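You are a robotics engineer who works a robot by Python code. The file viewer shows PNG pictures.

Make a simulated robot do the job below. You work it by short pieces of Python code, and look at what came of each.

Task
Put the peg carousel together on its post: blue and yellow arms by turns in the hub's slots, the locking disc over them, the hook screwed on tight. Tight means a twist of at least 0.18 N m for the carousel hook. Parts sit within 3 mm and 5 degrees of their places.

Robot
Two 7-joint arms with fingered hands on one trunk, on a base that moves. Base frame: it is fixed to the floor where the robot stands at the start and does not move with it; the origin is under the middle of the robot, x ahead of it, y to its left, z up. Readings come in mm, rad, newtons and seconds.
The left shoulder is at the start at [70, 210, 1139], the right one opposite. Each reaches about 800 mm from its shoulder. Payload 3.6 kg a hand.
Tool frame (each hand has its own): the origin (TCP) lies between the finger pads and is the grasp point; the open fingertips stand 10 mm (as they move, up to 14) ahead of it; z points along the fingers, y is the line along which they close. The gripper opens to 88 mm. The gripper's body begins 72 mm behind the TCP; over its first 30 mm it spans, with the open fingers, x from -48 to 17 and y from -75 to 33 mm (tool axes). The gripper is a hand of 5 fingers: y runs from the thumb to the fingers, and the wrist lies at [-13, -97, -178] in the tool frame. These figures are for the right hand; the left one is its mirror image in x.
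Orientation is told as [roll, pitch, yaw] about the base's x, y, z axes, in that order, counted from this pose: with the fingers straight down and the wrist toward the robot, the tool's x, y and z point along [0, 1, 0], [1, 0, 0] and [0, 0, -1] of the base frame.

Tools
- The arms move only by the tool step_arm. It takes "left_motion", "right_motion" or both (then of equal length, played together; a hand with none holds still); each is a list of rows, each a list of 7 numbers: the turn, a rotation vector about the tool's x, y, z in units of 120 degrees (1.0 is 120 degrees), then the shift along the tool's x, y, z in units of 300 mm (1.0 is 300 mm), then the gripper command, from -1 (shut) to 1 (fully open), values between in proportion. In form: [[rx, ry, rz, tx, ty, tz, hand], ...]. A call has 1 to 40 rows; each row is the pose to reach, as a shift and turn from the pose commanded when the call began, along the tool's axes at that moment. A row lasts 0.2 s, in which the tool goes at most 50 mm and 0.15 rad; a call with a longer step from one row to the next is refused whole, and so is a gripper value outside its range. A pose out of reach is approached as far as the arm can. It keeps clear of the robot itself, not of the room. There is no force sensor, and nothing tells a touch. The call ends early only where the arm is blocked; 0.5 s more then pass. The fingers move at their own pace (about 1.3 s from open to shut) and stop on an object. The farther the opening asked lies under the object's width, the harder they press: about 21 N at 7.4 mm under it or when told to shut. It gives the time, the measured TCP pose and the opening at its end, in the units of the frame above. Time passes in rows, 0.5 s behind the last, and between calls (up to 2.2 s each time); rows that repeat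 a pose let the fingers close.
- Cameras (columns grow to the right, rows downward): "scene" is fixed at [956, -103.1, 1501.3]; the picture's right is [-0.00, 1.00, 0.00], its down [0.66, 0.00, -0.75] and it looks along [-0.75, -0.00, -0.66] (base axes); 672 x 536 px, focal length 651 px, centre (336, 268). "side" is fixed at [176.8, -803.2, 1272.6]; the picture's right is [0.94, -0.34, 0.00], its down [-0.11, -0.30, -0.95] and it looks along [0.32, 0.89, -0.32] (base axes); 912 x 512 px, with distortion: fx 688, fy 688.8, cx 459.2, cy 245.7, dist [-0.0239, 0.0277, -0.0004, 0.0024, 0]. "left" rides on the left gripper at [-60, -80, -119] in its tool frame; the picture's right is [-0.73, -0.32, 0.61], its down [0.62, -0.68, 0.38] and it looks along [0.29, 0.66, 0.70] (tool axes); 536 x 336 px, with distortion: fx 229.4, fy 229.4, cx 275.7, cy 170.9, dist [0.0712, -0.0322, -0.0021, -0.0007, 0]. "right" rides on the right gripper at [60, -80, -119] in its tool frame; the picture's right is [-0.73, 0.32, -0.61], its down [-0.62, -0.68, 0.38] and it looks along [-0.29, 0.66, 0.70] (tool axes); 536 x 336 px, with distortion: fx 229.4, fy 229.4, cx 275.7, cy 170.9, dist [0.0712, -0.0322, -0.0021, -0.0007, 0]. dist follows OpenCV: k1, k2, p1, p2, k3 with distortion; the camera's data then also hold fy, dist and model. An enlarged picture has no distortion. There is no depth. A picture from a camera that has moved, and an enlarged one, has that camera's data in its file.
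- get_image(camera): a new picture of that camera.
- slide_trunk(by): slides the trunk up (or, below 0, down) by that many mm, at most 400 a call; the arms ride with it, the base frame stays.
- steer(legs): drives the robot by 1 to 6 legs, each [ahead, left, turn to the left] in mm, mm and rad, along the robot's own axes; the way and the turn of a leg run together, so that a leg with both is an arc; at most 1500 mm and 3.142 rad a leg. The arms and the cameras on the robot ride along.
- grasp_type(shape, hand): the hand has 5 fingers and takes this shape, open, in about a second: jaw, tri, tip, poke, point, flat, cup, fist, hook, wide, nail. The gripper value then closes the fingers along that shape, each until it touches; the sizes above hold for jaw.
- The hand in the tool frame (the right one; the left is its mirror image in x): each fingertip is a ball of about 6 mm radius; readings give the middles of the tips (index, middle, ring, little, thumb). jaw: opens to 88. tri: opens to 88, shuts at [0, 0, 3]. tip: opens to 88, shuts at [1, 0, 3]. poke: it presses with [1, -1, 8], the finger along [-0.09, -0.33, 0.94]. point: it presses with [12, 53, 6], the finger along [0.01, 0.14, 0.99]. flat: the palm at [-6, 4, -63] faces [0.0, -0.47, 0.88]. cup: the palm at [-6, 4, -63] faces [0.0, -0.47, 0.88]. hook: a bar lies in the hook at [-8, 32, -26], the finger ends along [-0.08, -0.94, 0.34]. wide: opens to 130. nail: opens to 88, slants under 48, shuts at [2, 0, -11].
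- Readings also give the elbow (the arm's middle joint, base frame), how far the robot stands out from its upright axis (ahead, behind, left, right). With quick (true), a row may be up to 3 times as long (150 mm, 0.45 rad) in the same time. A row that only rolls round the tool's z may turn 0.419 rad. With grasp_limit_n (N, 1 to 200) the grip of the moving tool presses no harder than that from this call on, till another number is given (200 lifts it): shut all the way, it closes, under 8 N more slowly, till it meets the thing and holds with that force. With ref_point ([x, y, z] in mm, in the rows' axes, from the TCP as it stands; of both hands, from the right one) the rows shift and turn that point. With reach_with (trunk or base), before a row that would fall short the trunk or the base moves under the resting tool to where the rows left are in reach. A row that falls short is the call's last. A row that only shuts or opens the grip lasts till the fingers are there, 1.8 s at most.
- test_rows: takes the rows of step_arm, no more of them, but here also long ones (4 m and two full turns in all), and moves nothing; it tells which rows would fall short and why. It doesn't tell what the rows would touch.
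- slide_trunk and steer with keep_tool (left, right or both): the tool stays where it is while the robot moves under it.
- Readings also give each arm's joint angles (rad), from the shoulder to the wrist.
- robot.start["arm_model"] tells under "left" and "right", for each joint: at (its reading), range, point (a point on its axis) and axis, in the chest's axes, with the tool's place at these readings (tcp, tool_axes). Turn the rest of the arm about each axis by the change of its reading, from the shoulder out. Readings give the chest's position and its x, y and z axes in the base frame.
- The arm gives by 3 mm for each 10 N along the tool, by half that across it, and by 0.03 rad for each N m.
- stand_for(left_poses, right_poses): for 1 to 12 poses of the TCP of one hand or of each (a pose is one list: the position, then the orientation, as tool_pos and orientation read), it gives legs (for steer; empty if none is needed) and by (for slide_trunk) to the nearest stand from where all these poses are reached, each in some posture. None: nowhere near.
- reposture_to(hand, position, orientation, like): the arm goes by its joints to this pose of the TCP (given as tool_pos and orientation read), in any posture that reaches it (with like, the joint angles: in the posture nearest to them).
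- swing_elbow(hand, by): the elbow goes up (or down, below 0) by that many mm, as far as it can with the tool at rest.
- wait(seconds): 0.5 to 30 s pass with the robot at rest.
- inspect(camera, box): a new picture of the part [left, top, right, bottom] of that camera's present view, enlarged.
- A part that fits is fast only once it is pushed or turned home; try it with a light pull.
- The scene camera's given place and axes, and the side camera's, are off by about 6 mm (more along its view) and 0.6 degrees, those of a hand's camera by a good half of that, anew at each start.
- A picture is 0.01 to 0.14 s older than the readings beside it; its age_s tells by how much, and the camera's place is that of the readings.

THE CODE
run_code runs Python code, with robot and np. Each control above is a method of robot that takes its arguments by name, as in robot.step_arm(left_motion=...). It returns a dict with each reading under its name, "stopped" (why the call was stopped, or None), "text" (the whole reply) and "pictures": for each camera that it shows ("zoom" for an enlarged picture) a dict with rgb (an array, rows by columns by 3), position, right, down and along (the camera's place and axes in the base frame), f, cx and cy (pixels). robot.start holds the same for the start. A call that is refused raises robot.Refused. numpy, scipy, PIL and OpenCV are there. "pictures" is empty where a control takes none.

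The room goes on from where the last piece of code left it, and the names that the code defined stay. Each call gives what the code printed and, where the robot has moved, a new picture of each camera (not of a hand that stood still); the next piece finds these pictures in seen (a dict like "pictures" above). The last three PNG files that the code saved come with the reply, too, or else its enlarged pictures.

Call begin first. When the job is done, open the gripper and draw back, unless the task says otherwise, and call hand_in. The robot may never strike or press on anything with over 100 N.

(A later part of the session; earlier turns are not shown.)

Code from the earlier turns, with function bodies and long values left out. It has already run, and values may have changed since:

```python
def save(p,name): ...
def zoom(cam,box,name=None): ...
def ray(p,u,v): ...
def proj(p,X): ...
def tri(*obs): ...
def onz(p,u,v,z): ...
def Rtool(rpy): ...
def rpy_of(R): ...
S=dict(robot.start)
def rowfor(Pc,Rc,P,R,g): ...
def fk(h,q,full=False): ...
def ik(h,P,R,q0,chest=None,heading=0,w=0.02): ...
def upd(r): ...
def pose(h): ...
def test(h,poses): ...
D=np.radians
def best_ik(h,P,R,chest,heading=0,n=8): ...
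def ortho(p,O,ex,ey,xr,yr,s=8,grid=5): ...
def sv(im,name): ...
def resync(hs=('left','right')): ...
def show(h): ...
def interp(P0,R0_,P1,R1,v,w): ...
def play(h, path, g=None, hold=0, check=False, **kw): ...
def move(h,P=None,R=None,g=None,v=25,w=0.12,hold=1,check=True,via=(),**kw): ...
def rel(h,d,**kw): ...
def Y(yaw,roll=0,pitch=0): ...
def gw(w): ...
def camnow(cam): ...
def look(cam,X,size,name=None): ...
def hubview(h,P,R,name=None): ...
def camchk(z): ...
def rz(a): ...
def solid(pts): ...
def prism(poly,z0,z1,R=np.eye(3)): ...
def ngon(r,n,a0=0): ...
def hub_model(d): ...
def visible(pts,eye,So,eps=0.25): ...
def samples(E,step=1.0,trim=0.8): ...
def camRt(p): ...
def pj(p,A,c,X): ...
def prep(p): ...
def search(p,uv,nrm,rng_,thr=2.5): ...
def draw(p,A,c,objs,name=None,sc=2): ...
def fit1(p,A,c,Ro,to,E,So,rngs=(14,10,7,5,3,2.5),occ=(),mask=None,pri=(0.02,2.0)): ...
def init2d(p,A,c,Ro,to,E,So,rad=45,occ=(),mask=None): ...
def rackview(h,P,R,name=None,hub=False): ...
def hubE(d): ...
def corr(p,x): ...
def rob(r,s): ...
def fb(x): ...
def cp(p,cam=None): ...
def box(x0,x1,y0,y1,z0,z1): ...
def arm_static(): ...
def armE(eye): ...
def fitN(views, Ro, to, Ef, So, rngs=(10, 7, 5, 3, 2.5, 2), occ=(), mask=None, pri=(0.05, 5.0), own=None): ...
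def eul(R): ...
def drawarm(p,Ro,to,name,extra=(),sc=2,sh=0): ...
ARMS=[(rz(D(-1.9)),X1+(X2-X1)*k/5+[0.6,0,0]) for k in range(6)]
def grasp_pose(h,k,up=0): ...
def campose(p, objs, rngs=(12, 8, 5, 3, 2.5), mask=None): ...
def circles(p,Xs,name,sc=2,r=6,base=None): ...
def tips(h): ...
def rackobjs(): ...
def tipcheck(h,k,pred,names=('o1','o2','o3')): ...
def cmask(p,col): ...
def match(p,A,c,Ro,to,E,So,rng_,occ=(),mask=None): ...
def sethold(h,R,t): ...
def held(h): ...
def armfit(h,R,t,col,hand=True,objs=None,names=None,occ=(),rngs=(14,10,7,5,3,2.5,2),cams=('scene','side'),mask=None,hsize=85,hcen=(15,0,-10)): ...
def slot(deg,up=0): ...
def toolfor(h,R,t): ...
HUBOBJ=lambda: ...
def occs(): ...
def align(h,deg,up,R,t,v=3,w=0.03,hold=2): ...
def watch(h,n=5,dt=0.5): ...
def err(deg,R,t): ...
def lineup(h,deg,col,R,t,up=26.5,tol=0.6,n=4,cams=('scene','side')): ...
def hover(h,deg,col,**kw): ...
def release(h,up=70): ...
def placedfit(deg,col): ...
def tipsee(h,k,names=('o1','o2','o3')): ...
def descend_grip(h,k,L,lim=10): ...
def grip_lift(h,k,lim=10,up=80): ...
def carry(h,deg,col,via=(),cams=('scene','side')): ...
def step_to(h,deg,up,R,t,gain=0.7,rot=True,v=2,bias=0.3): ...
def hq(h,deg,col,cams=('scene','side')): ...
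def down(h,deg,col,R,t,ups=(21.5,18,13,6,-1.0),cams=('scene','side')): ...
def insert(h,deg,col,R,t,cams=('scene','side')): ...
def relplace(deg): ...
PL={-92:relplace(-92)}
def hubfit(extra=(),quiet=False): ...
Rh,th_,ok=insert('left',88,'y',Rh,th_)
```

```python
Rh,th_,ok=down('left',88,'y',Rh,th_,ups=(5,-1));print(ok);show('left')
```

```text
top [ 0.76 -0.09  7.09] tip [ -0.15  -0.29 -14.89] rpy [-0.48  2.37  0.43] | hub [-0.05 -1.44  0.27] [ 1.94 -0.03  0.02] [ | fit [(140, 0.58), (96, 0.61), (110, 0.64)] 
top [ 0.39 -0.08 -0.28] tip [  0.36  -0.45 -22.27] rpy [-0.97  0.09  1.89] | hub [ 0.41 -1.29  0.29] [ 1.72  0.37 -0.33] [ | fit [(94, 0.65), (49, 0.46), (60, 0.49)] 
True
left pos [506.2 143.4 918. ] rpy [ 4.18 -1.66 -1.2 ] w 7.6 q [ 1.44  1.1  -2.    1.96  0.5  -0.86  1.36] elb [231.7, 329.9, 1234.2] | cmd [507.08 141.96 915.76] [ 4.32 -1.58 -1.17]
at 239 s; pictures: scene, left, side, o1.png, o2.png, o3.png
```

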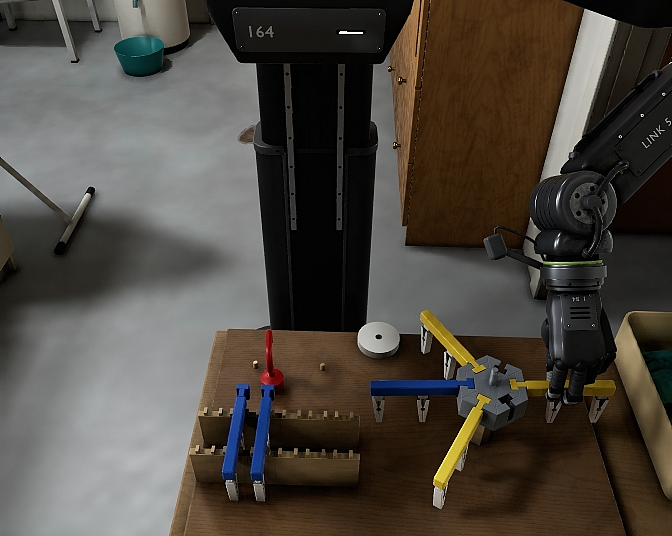

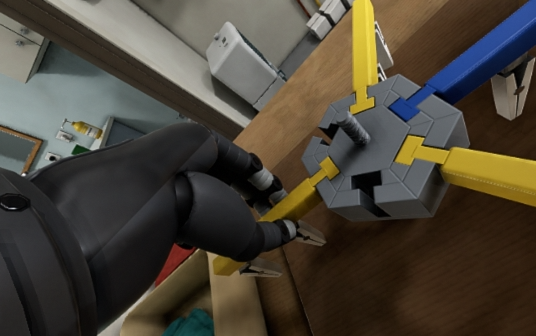

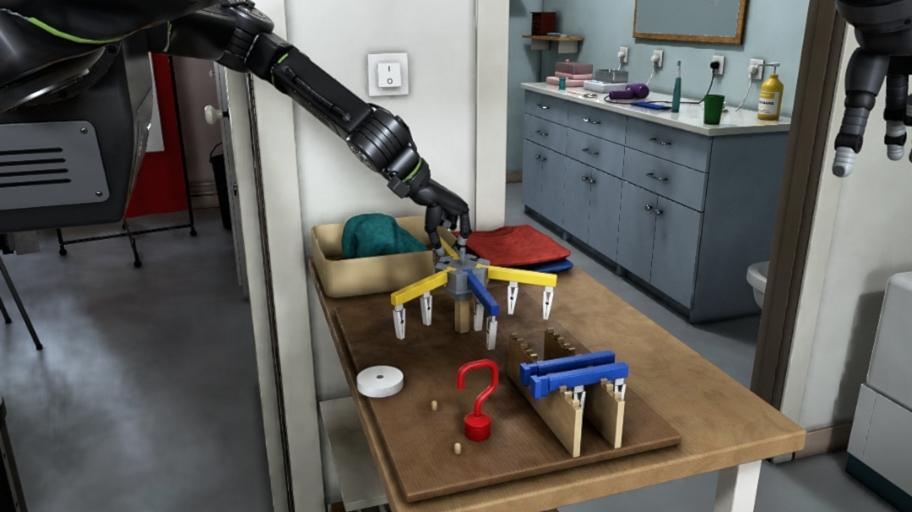

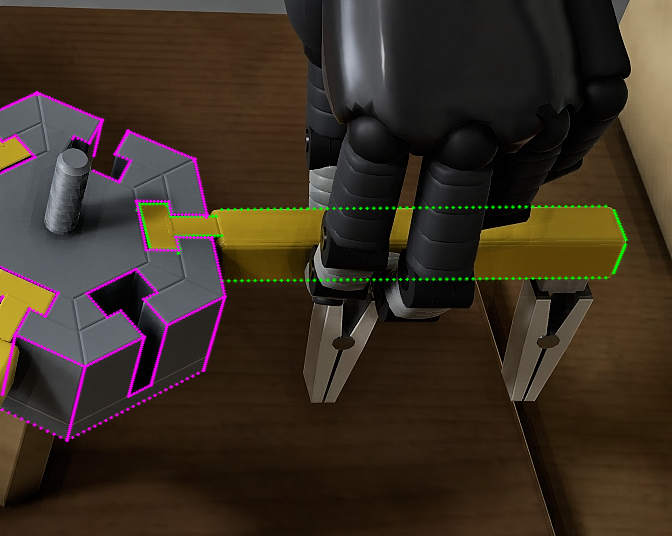

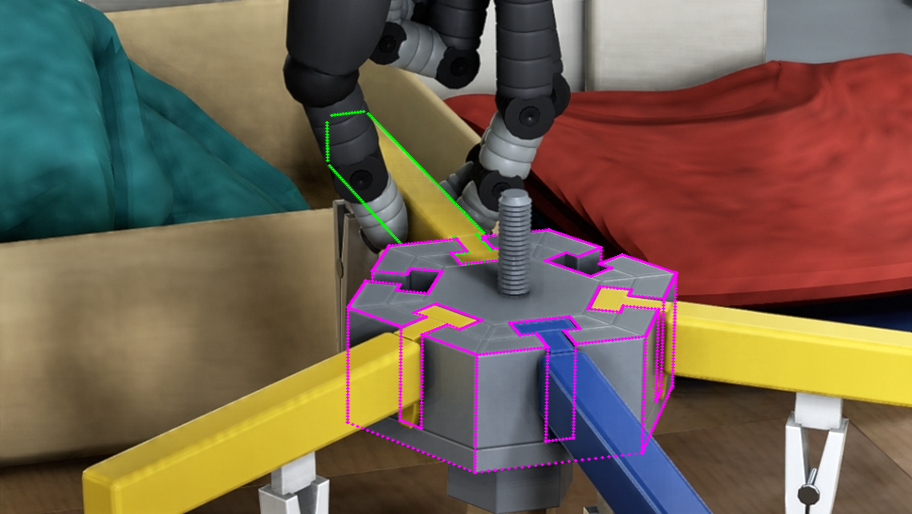

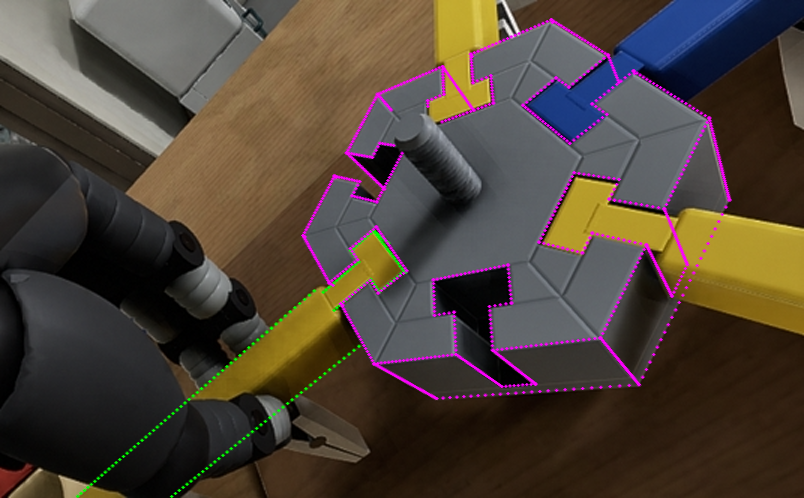

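```python
release('left',90);PL[88]=relplace(88)
P,R=grasp_pose('left',1,12);P+=[-0.5,0.7,0]
move('left',P,R,via=[([560,0,1020],Y(-60)),(P+[0,0,90],R)],g=gw(15),v=20,hold=4);show('left')
placedfit(88,'y')
L,ph,ps,pc=tipsee('left',1)
```

```text
left pos [ 508.2  141.3 1007. ] rpy [ 4.18 -1.66 -1.2 ] w 32.6 q [ 1.69  1.18 -1.99  2.09  0.77 -0.98  1.18] elb [208.1, 344.9, 1269.5] | cmd [ 507.08  141.96 1005.76] [ 4.32 -1.58 -1.17]
left pos [ 530.8 -214.5  900.6] rpy [  0.11   0.17 -91.85] w 14.1 q [ 1.3   0.16 -1.77  1.08  1.97 -0.76 -0.93] elb [364.2, 92.6, 1179.0] | cmd [ 532.35 -214.36  899.24] [  0.     0.   -91.93]
hub [ 0.04 -1.33  0.31] [ 1.84 -0.04 -0.05] [(668, 0.9), (544, 0.85)]
placed 88 [ 0.63  0.14 -0.24] [-1.22  2.68  0.16] [(141, 0.96), (100, 0.85)]
(408, 0.72, array([0.2 , 2.06, 3.09]), array([13. , -2.1,  6. ])) 
thumb,index in arm frame [45.34 13.73 10.4 ] [ 39.07 -14.34  10.19] [[-7.1, 13.9, 3.0], [8.8, 13.5, 2.9], [21.1, -6.5, -45.6], [30.9, -7.4, -51.8], [-0.1, -13.5, 3.2]]
at 250 s; pictures: scene, left, side, o1.png, o2.png, o3.png
```

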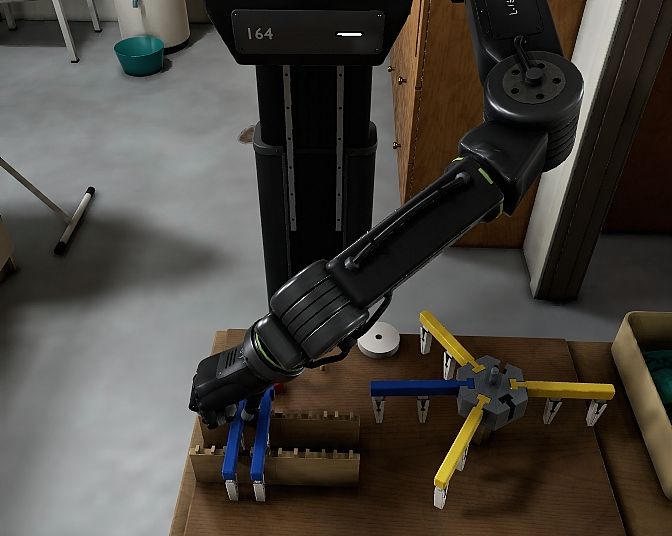

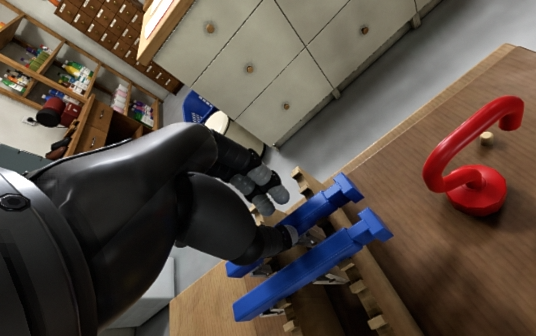

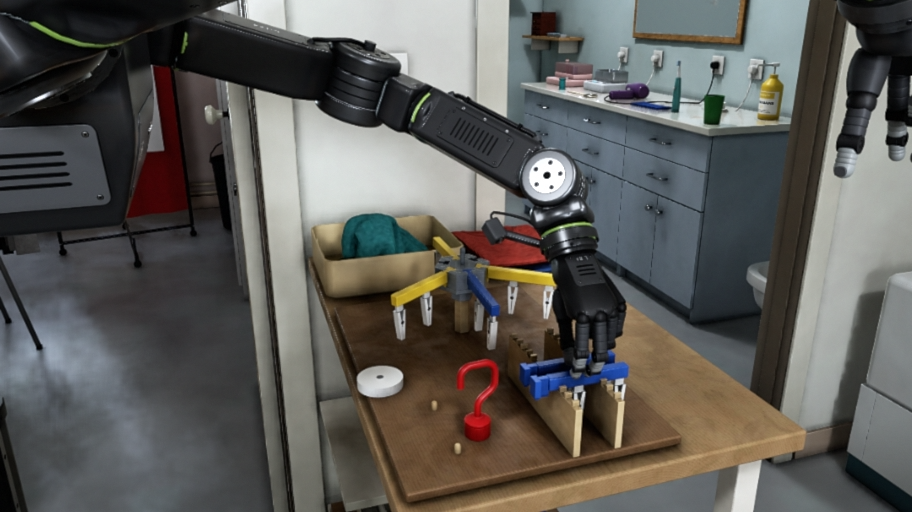

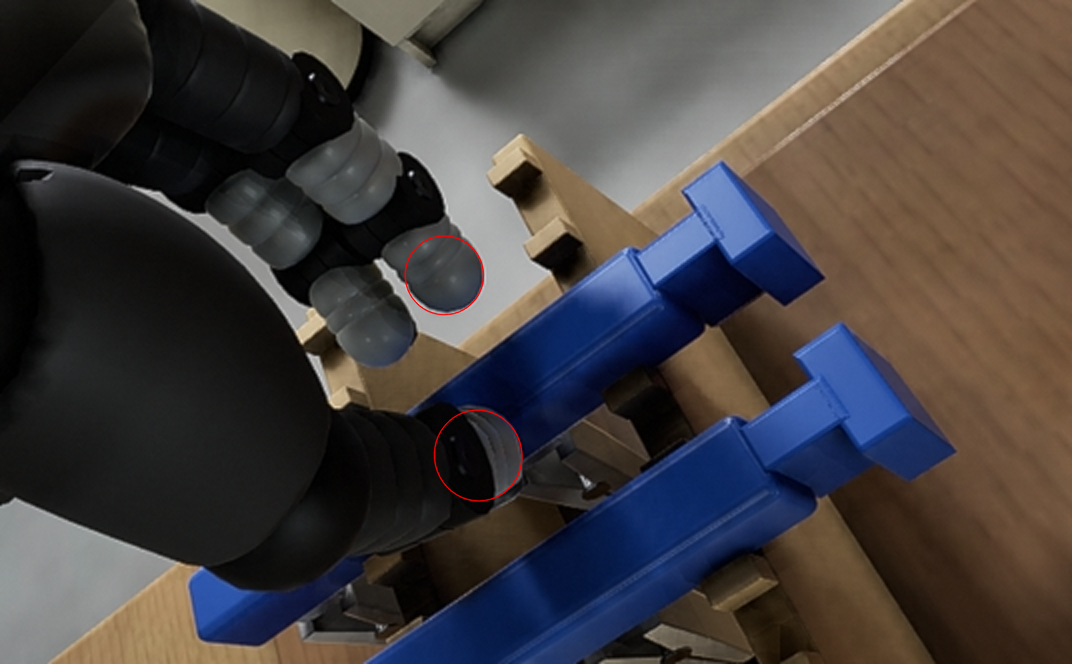

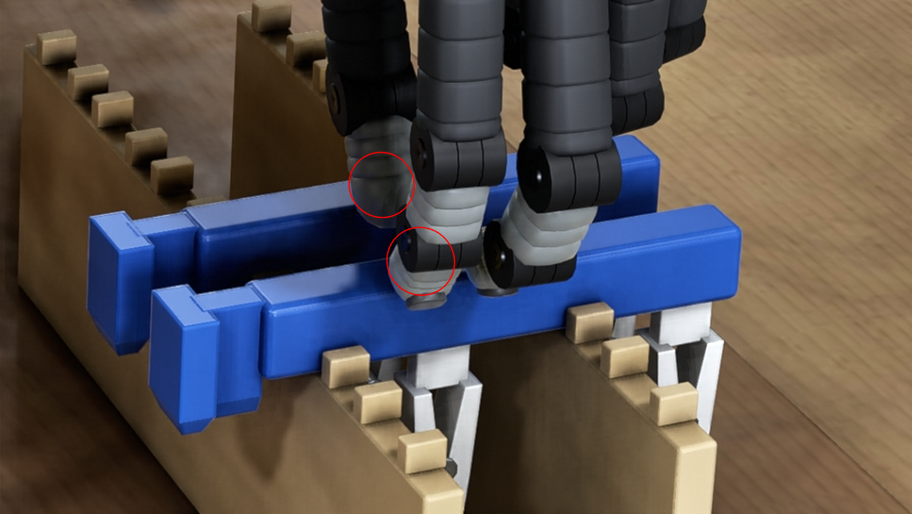

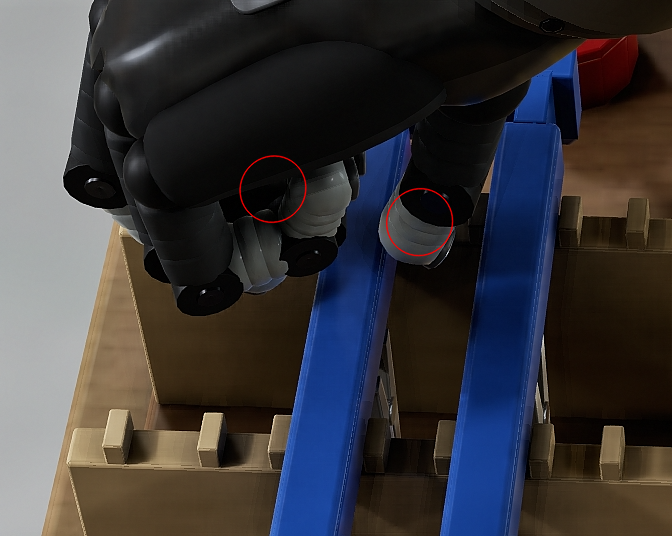

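```python
Ra,ta=ARMS[1]
th,e=tri((ph,478/2,455/2),(ps,380,194),(pc,413,231));l=Ra.T@(th-ta);print('thumb',l,e)
rel('left',rz(D(-1.9))@np.array([47.5-l[0],13.7-l[1],0]));rel('left',[0,0,-l[2]-6.8],v=3,hold=2)
L,ph,ps,pc=tipsee('left',1)
Xs=[ta+Ra@np.array(x) for x in[(47.5,13.7,-6.8),(41.3,-14.4,-7.3)]];circles(ps,Xs,'o2',1);circles(pc,Xs,'o3',1);
```

```text
thumb [45.68 12.9   8.78] [0.45, 0.89, 0.62]
(404, 0.77, array([ 1.  ,  1.  , -0.22]), array([ 9.8, -3.4,  5.9])) 
thumb,index in arm frame [48.53 13.13 -5.99] [ 42.26 -14.93  -6.24] [[-7.1, 13.9, 3.0], [8.8, 13.5, 2.9], [21.1, -6.5, -45.6], [30.9, -7.4, -51.8], [-0.1, -13.5, 3.2]]
at 252 s; pictures: scene, left, side, o1.png, o2.png, o3.png
```

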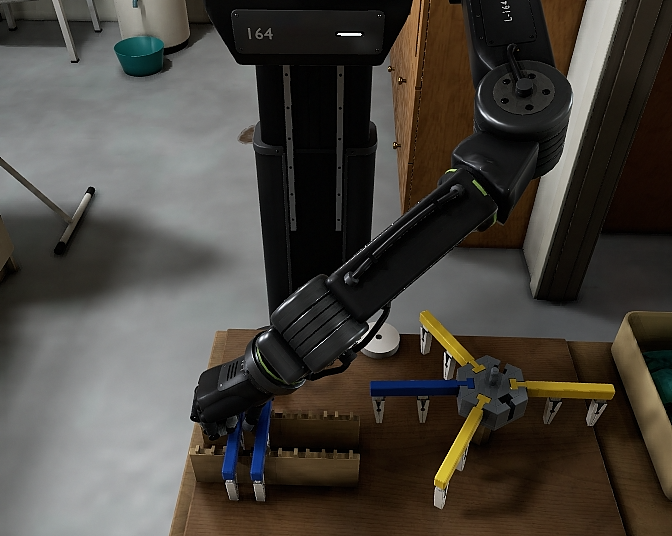

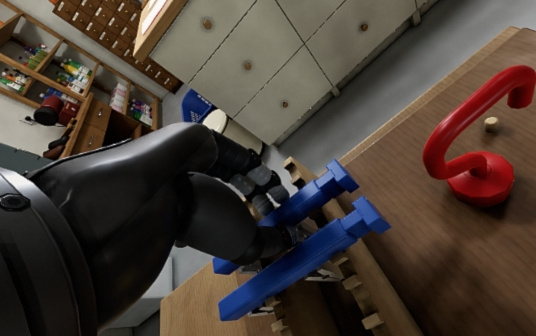

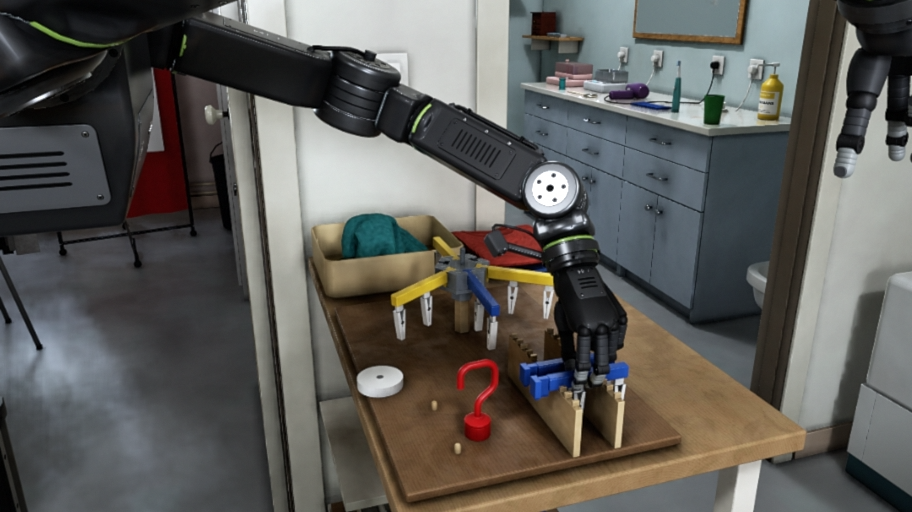

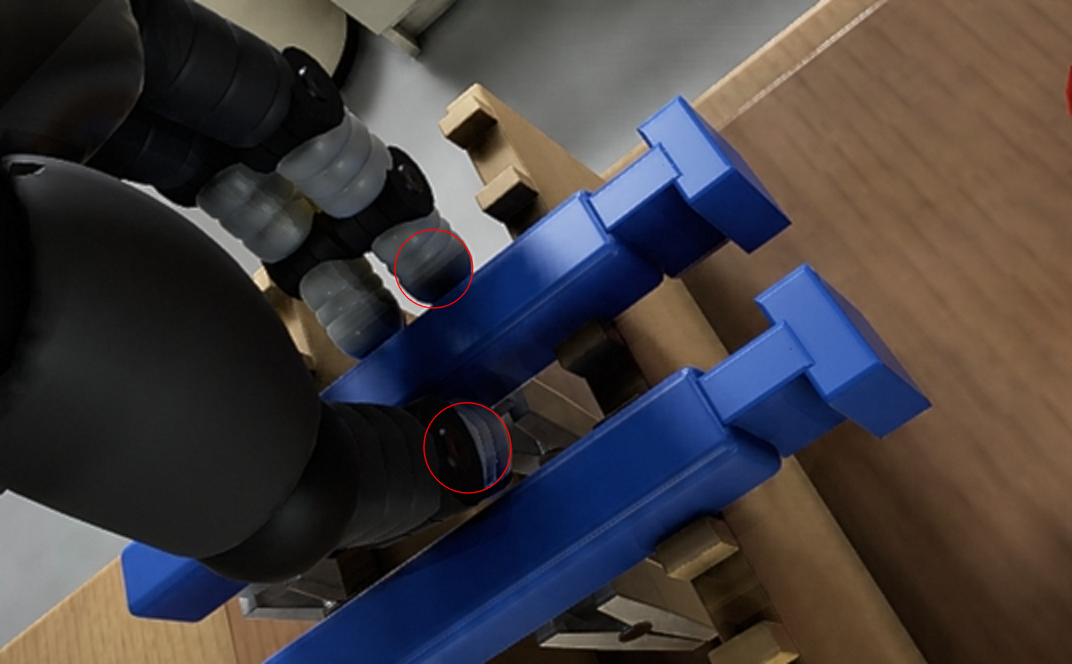

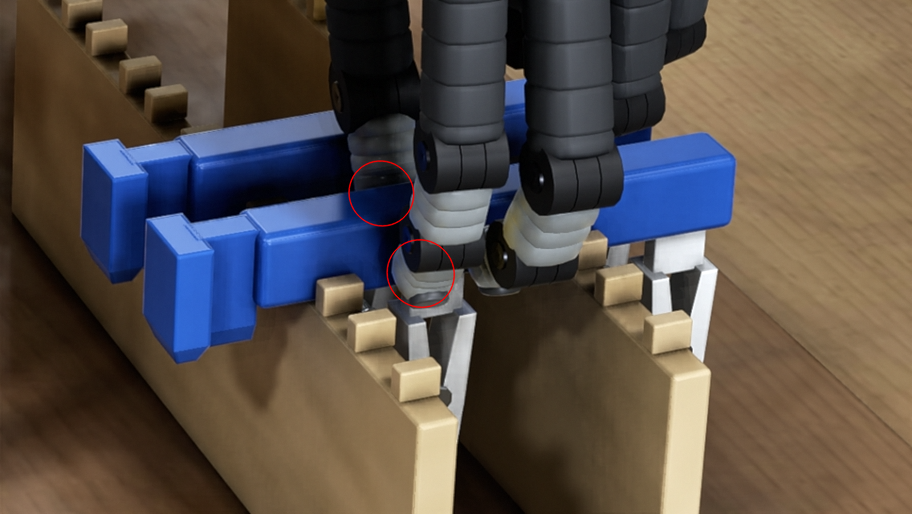

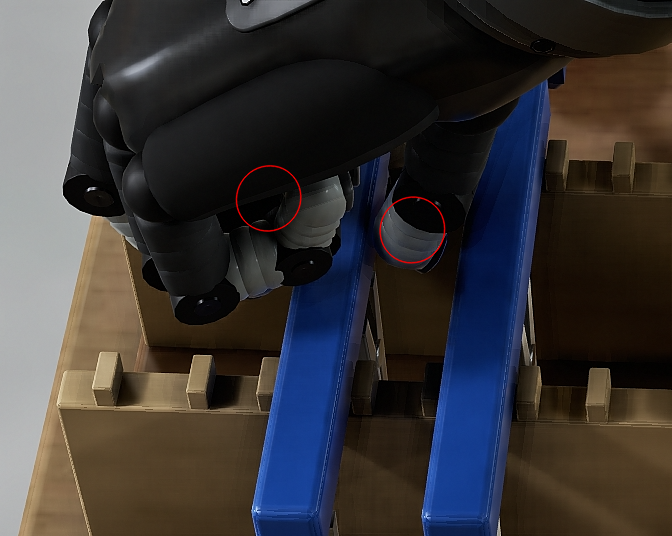

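```python
Rh,th_=grip_lift('left',1)
rel('left',[0,0,65],v=15,hold=0)
Rh,th_=carry('left',28,'b',via=[toolfor('left',*slot(28,115))])
```

```text
left pos [ 533.3 -215.3  885.4] rpy [  0.06   0.23 -91.79] w 6.2 q [ 1.26  0.13 -1.75  1.02  1.97 -0.77 -0.98] elb [360.4, 84.7, 1168.9] | cmd [ 534.2  -213.62  883.66] [  0.     0.   -91.93]
[[-7.6, 9.6, 2.4], [7.4, 9.6, 2.5], [21.1, -5.5, -52.1], [29.6, -5.5, -57.8], [0.2, -9.5, 2.8]]
left pos [ 533.2 -214.8  965.1] rpy [  0.06   0.17 -91.79] w 7.0 q [ 1.42  0.21 -1.74  1.2   1.97 -0.82 -0.82] elb [372.1, 108.4, 1216.3] | cmd [ 534.2  -213.62  963.66] [  0.     0.   -91.93]
[[-7.6, 9.6, 2.4], [7.4, 10.3, 2.3], [21.5, -4.3, -54.0], [31.2, -5.1, -59.2], [0.2, -9.5, 2.8]]
arm [ 485.09 -214.59  971.46] [ 0.41  1.24 -2.27] [(65, 0.29), (226, 0.68), (175, 0.6)] sh [ 0.68 -0.88  0.69] sd [0.05 0.1  0.05 0.2  0.05 0.06] | vs expected [ 0.21 -1.15  1.22] [ 0.81  1.06 -0.34]
left pos [565.8 107.3 950.1] rpy [  2.01   1.09 -61.65] w 6.7 q [ 1.43  0.94 -1.8   1.44  1.98 -0.7  -0.84] elb [271.0, 303.8, 1234.6] | cmd [566.83 105.53 949.97] [  2.15   1.17 -61.61]
[[-7.6, 9.6, 2.4], [7.4, 10.3, 2.3], [21.5, -4.3, -54.0], [31.2, -5.1, -59.2], [-1.2, -9.7, 2.8]]
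hub [-0.01 -1.33  0.28] [ 1.76 -0.18  0.04] [(543, 0.85), (537, 0.86)]
cam by hub [ 0.42 -0.05 -0.58] [-0.07 -0.18 -0.06] [(601, 0.87)]
fit [(177, 0.66), (194, 0.57), (179, 0.62)] sh [ 0.04  0.04 -0.1 ] sd [0.04 0.05 0.04 0.18] vs expected [-2.42  0.52 -1.05] [-0.35  0.62  1.24]
IN SLOT FRAME: top [-1.81  1.44 32.93] tip [-2.13  1.49 10.94] rpy [0.13 0.82 1.13]
at 266 s; pictures: scene, left, side, o1.png, o2.png, o3.png
```

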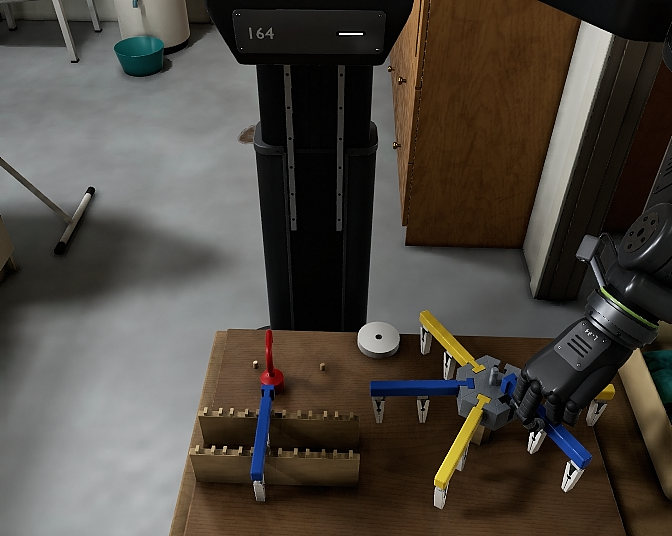

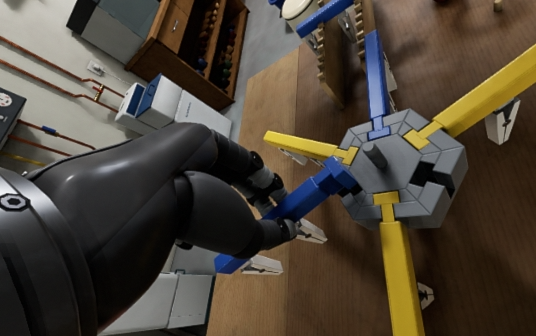

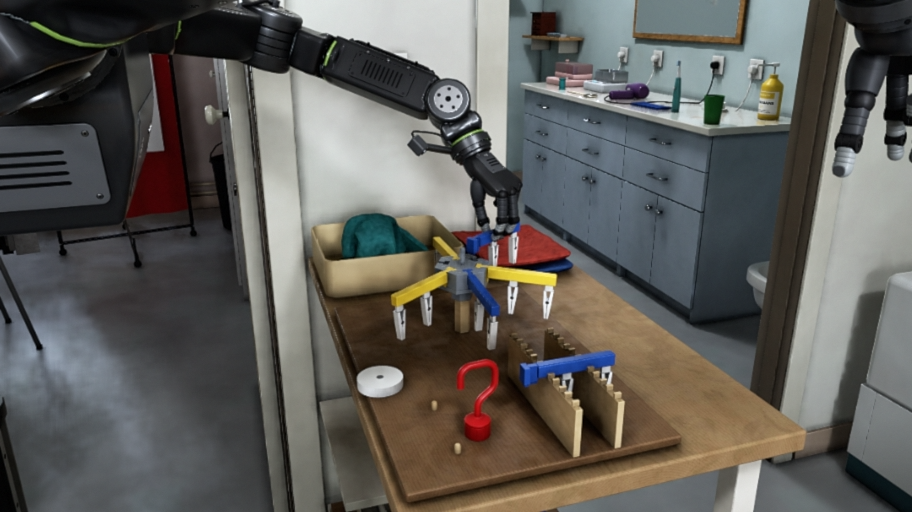

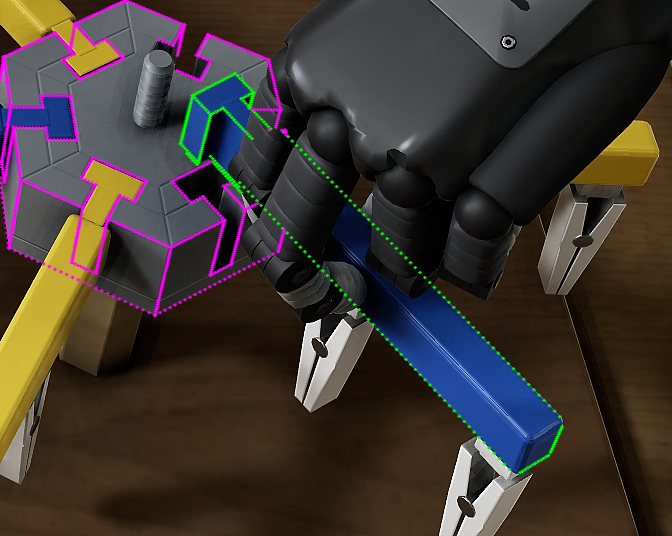

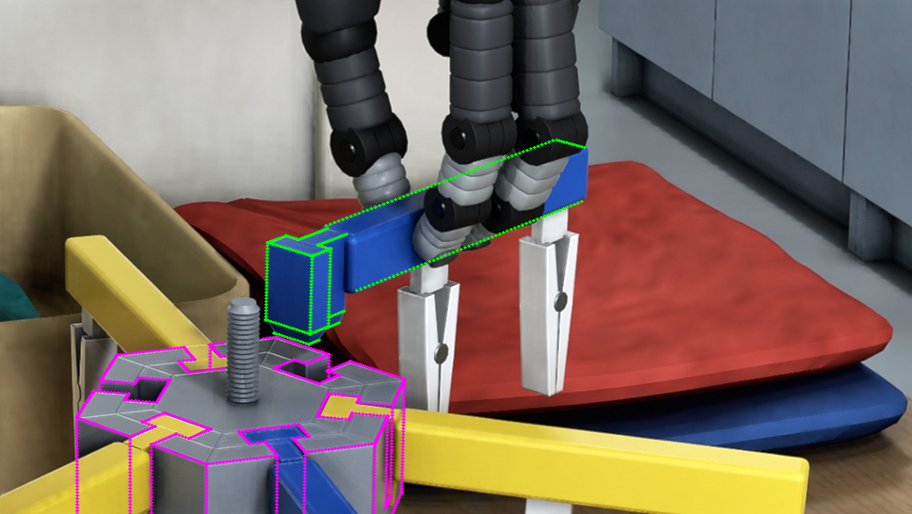

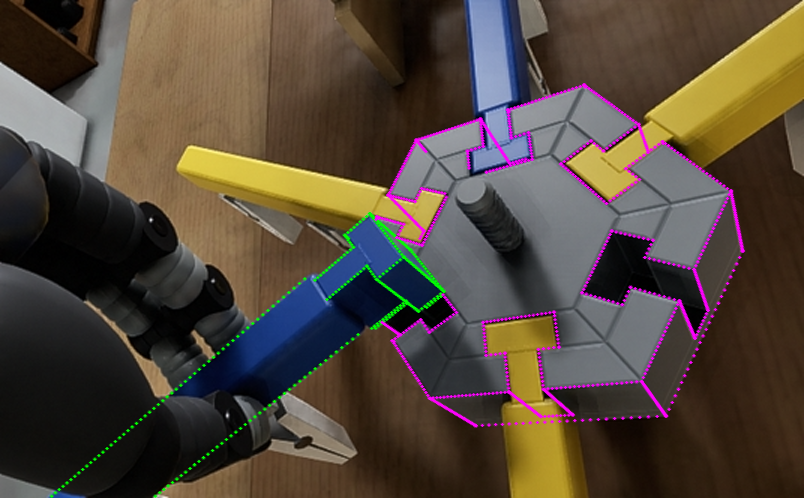

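```python
def down(h,deg,col,R,t,ups=(21.5,18,13,6,-1.0),cams=('scene','side')):
    for up in ups:
        step_to(h,deg,up,R,t,gain=0.6,rot=True);R,t=hq(h,deg,col,cams);e,a=err(deg,R,t)
        if e[2]+22-up>2.4 or e[2]+22-up<-4 or np.abs(a).max()>3: print('stopped at',up);sethold(h,R,t);return R,t,False
    sethold(h,R,t);return R,t,True
Rh,th_,ok=insert('left',28,'b',Rh,th_);print(ok);show('left')
```

```text
top [ 1.48  1.51 27.67] tip [1.38 1.55 5.67] rpy [ 0.12  0.25 -1.21] | hub [-0.01 -1.33  0.27] [ 1.75 -0.17  0.05] [ | fit [(156, 0.6), (197, 0.57), (185, 0.68)] 
top [-0.22  0.4  25.8 ] tip [-0.31  0.42  3.8 ] rpy [ 0.06  0.23 -0.5 ] | hub [-0.02 -1.33  0.27] [ 1.75 -0.15  0.05] [ | fit [(159, 0.58), (198, 0.59), (185, 0.68)] 
top [ 0.6  -1.06 22.42] tip [ 0.55 -1.11  0.42] rpy [-0.15  0.14  0.33] | hub [-0.02 -1.33  0.26] [ 1.74 -0.14  0.06] [ | fit [(157, 0.64), (177, 0.56), (186, 0.67)] 
top [ 0.46 -0.16 18.7 ] tip [ 0.16 -0.37 -3.3 ] rpy [-0.53  0.79  0.23] | hub [ 0.27 -1.35  0.26] [1.75 0.02 0.08] [(48 | fit [(146, 0.66), (152, 0.55), (161, 0.69)] 
top [ 0.29 -0.12 13.53] tip [ 0.16 -0.42 -8.47] rpy [-0.78  0.31 -0.67] | hub [ 0.57 -1.25  0.22] [ 1.66  0.64 -0.34] [ | fit [(125, 0.58), (138, 0.55), (129, 0.66)] 
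top [ 0.42 -0.33  6.73] tip [  0.32  -0.5  -15.27] rpy [-0.44  0.26  0.24] | hub [ 0.39 -1.21  0.23] [ 1.63  0.28 -0.01] [ | fit [(116, 0.59), (107, 0.58), (110, 0.62)] 
top [ 0.42 -0.2  -0.18] tip [  0.12  -0.75 -22.17] rpy [-1.41  0.8   0.37] | hub [ 0.57 -1.07  0.23] [ 1.31  0.56 -0.01] [ | fit [(87, 0.58), (53, 0.45), (56, 0.45)] 
True
left pos [568.8 106.2 915.5] rpy [  3.84   1.89 -61.13] w 6.7 q [ 1.39  0.89 -1.85  1.4   1.97 -0.62 -0.86] elb [279.8, 291.7, 1222.4] | cmd [568.76 106.39 914.27] [  3.92   2.02 -61.21]
at 274 s; pictures: scene, left, side, o1.png, o2.png, o3.png
```

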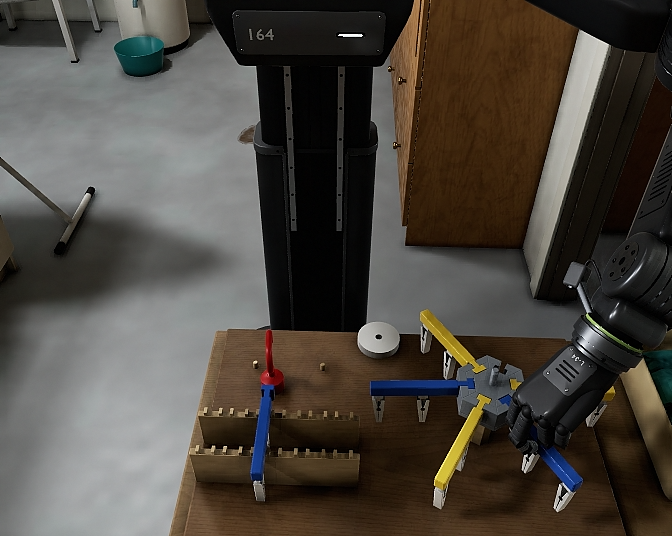

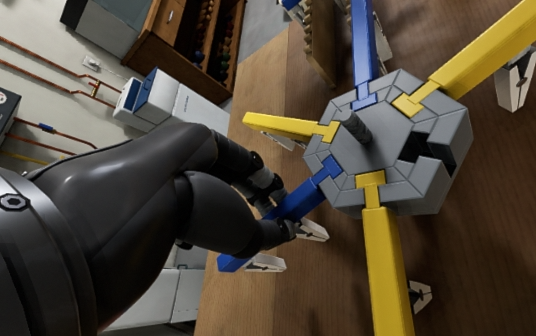

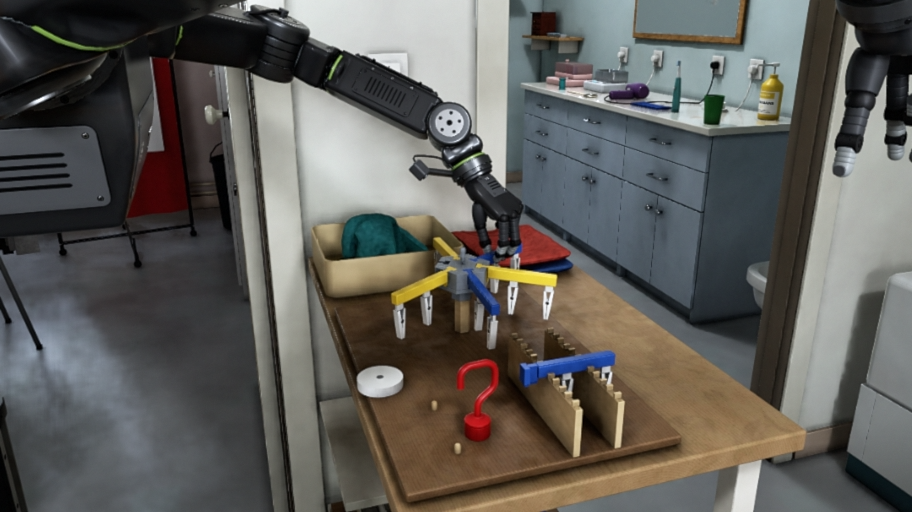

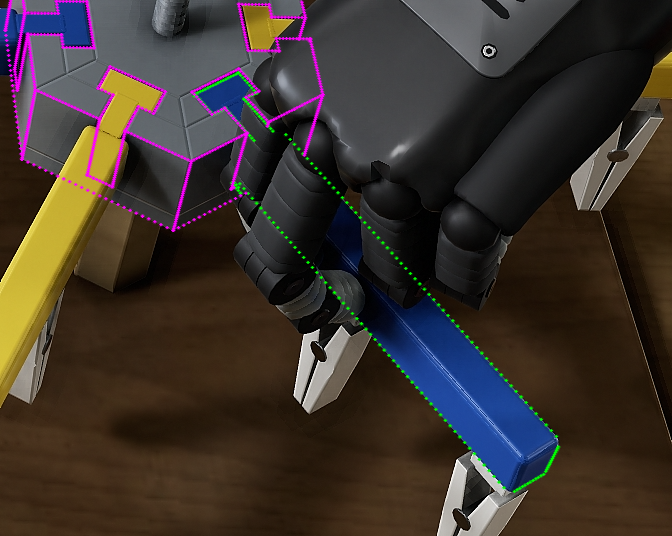

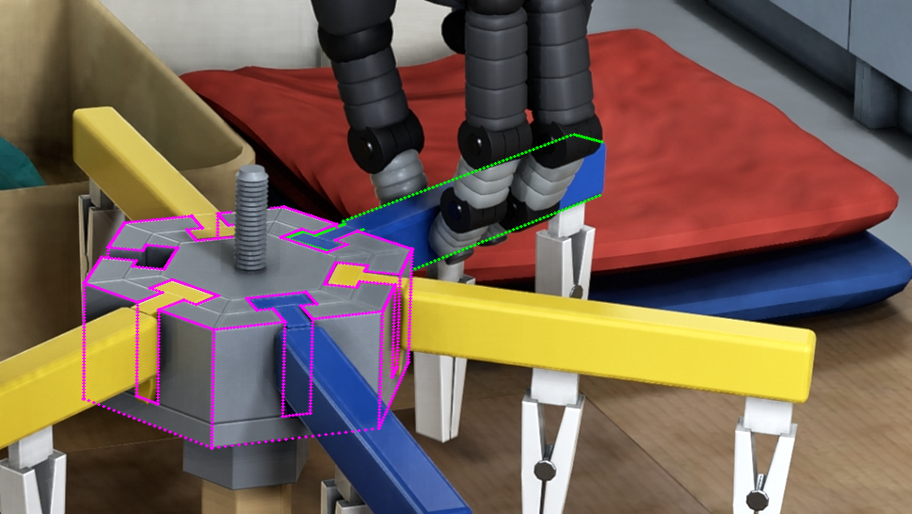

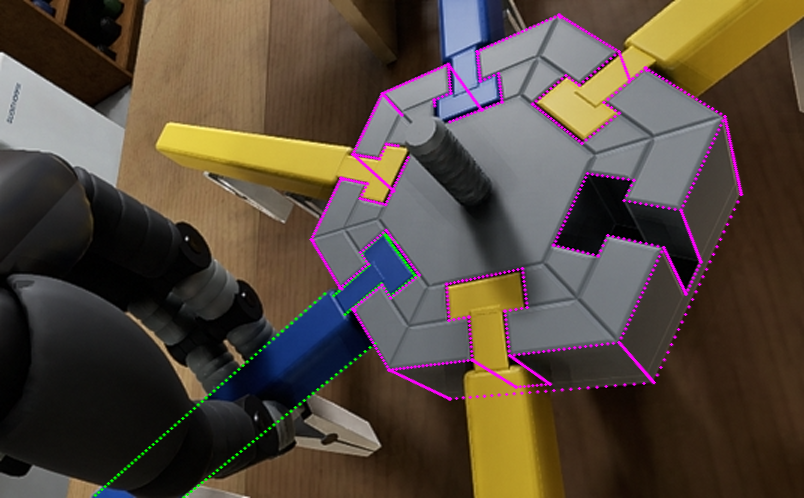

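```python
release('left',90);PL[28]=relplace(28)
P,R=grasp_pose('left',2,0);P+=[0.5,1.4,-3.2]
move('left',P+[0,0,18],R,via=[(P+[0,0,110],R)],g=gw(22),v=20,hold=3)
move('left',P,R,v=3,hold=2);show('left');print(S['left_fingertips'])
placedfit(28,'b')
Ra,ta=ARMS[2];ps=cp(look('side',P,60));pc=cp(look('scene',P,60))
Xs=[ta+Ra@np.array(x) for x in[(47.5,17.4,-6.8),(41.3,-17.6,-7.3)]];circles(ps,Xs,'o2',1);circles(pc,Xs,'o3',1);
print(test('left',[(P+[0,0,140],R),(np.array([560,100,1030]),Y(-60)),(np.array([505,140,1030]),Y(-2)),(np.array([443,109,1030]),Y(58)),(np.array([443,109,916]),Y(58))]))
```

```text
left pos [ 567.3  106.3 1004.9] rpy [  3.84   1.89 -61.13] w 34.2 q [ 1.59  0.97 -1.85  1.53  1.94 -0.76 -0.72] elb [266.4, 310.1, 1262.1] | cmd [ 568.76  106.39 1004.27] [  3.92   2.02 -61.21]
left pos [ 534.3 -185.4  887.2] rpy [ -0.11   0.17 -92.02] w 22.1 q [ 1.27  0.22 -1.75  1.09  1.99 -0.78 -1.01] elb [361.6, 110.5, 1171.3] | cmd [ 534.5  -183.7   883.99] [  0.     0.   -91.94]
[[-7.1, 17.0, 2.6], [7.0, 17.2, 3.1], [21.0, -6.1, -45.9], [32.0, -7.3, -51.2], [-0.4, -17.8, 3.0]]
hub [ 1.11 -0.82  0.29] [ 0.96  1.52 -0.1 ] [(581, 0.88), (475, 0.83)]
placed 28 [ 0.43 -0.11  0.12] [-0.73  2.59  0.09] [(146, 0.96), (110, 0.81)]
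every row is in reach
left fingertips at the last pose, as now bent (base frame): [[458.0, 119.0, 914.0], [446.0, 127.0, 914.0], [422.0, 115.0, 963.0], [413.0, 119.0, 968.0], [433.0, 93.0, 914.0]]
at 285 s; pictures: scene, left, side, o2.png, o3.png
```

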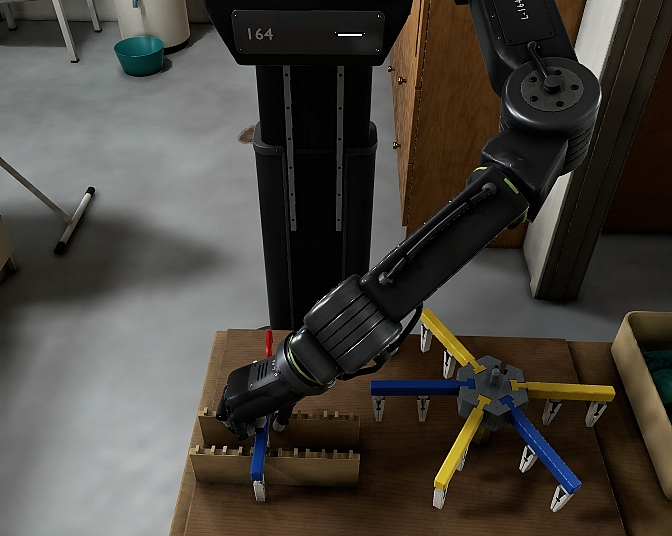

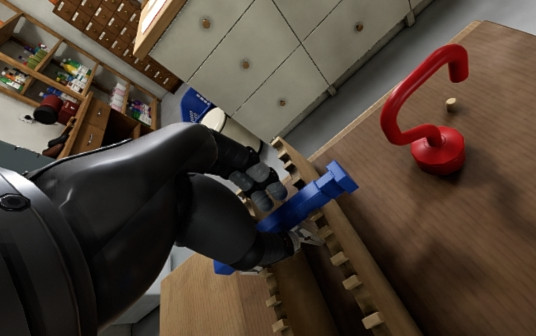

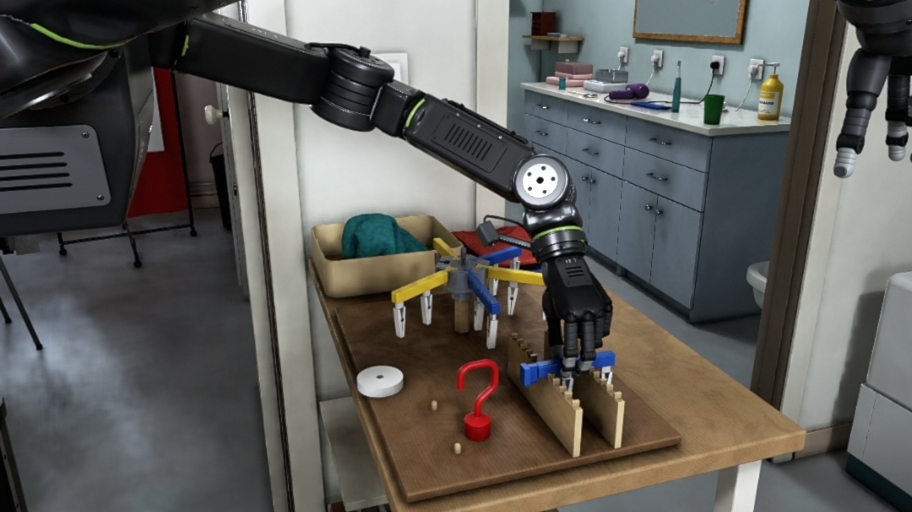

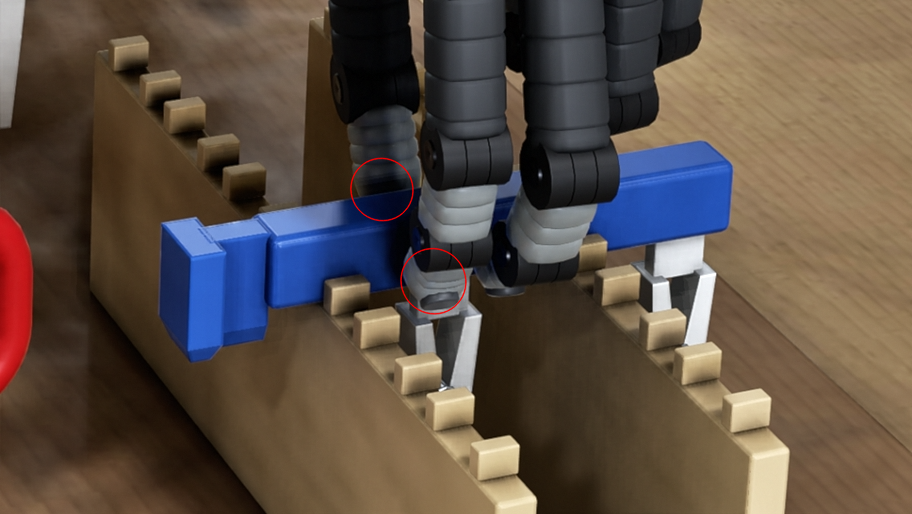

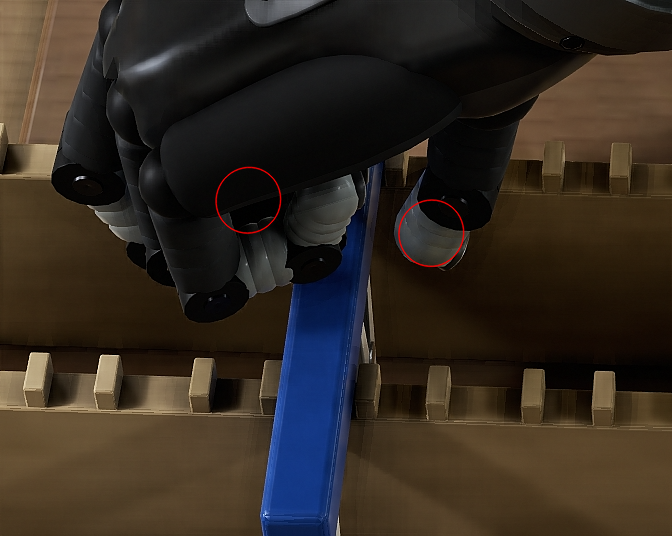

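```python
rel('left',[0,0.5,-0.5])
Rh,th_=grip_lift('left',2)
rel('left',[0,0,65],v=15,hold=0)
Rh,th_=carry('left',148,'b',via=[toolfor('left',*slot(28,115)),toolfor('left',*slot(88,115)),toolfor('left',*slot(148,115))])
```

```text
left pos [ 534.7 -182.5  885.8] rpy [ -0.11   0.17 -92.02] w 7.8 q [ 1.26  0.22 -1.75  1.09  1.99 -0.78 -1.01] elb [359.6, 111.4, 1171.6] | cmd [ 534.5  -183.2   883.49] [  0.     0.   -91.94]
[[-8.2, 10.4, 3.0], [6.7, 10.9, 3.5], [20.3, -5.7, -50.6], [29.8, -7.4, -56.3], [-0.6, -8.5, 2.3]]
left pos [ 533.8 -184.2  965.2] rpy [ -0.11   0.17 -92.02] w 7.9 q [ 1.44  0.29 -1.76  1.27  2.   -0.83 -0.85] elb [371.5, 135.0, 1220.9] | cmd [ 534.5  -183.2   963.49] [  0.     0.   -91.94]
[[-7.3, 10.6, 2.5], [6.7, 10.9, 3.5], [20.8, -4.1, -54.6], [30.3, -4.6, -59.0], [-0.6, -8.5, 2.3]]
arm [ 484.51 -185.1   970.77] [ 2.15  0.75 -1.89] [(71, 0.33), (225, 0.72), (182, 0.63)] sh [-0.51 -2.04  0.5 ] sd [0.04 0.09 0.05 0.22 0.04 0.06] | vs expected [-1.52 -1.63  0.57] [2.43 0.57 0.05]
left pos [443.9 104.5 952.9] rpy [ 2.41 -2.06 57.81] w 7.3 q [ 1.96  0.5  -2.57  2.12  1.09 -1.33  2.69] elb [336.6, 206.3, 1349.4] | cmd [441.82 105.93 951.04] [ 2.55 -2.16 57.85]
[[-7.3, 10.6, 2.5], [6.3, 10.1, 2.8], [21.2, -3.5, -55.0], [30.9, -4.8, -59.9], [0.3, -10.6, 2.6]]
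hub [ 1.09 -0.85  0.28] [0.97 1.48 0.03] [(567, 0.88), (478, 0.77)]
cam by hub [ 1.05  0.04 -2.07] [-0.07  0.12 -0.1 ] [(592, 0.86)]
fit [(198, 0.68), (248, 0.74), (188, 0.66)] sh [-0.26  0.22 -0.21] sd [0.04 0.04 0.04 0.15] vs expected [-2.65 -5.73 -1.27] [ 1.46 -1.13 -1.58]
IN SLOT FRAME: top [-0.85  6.17 32.78] tip [-0.93  5.46 10.79] rpy [-1.86  0.15 -1.65]
at 304 s; pictures: scene, left, side, o1.png, o2.png, o3.png
```

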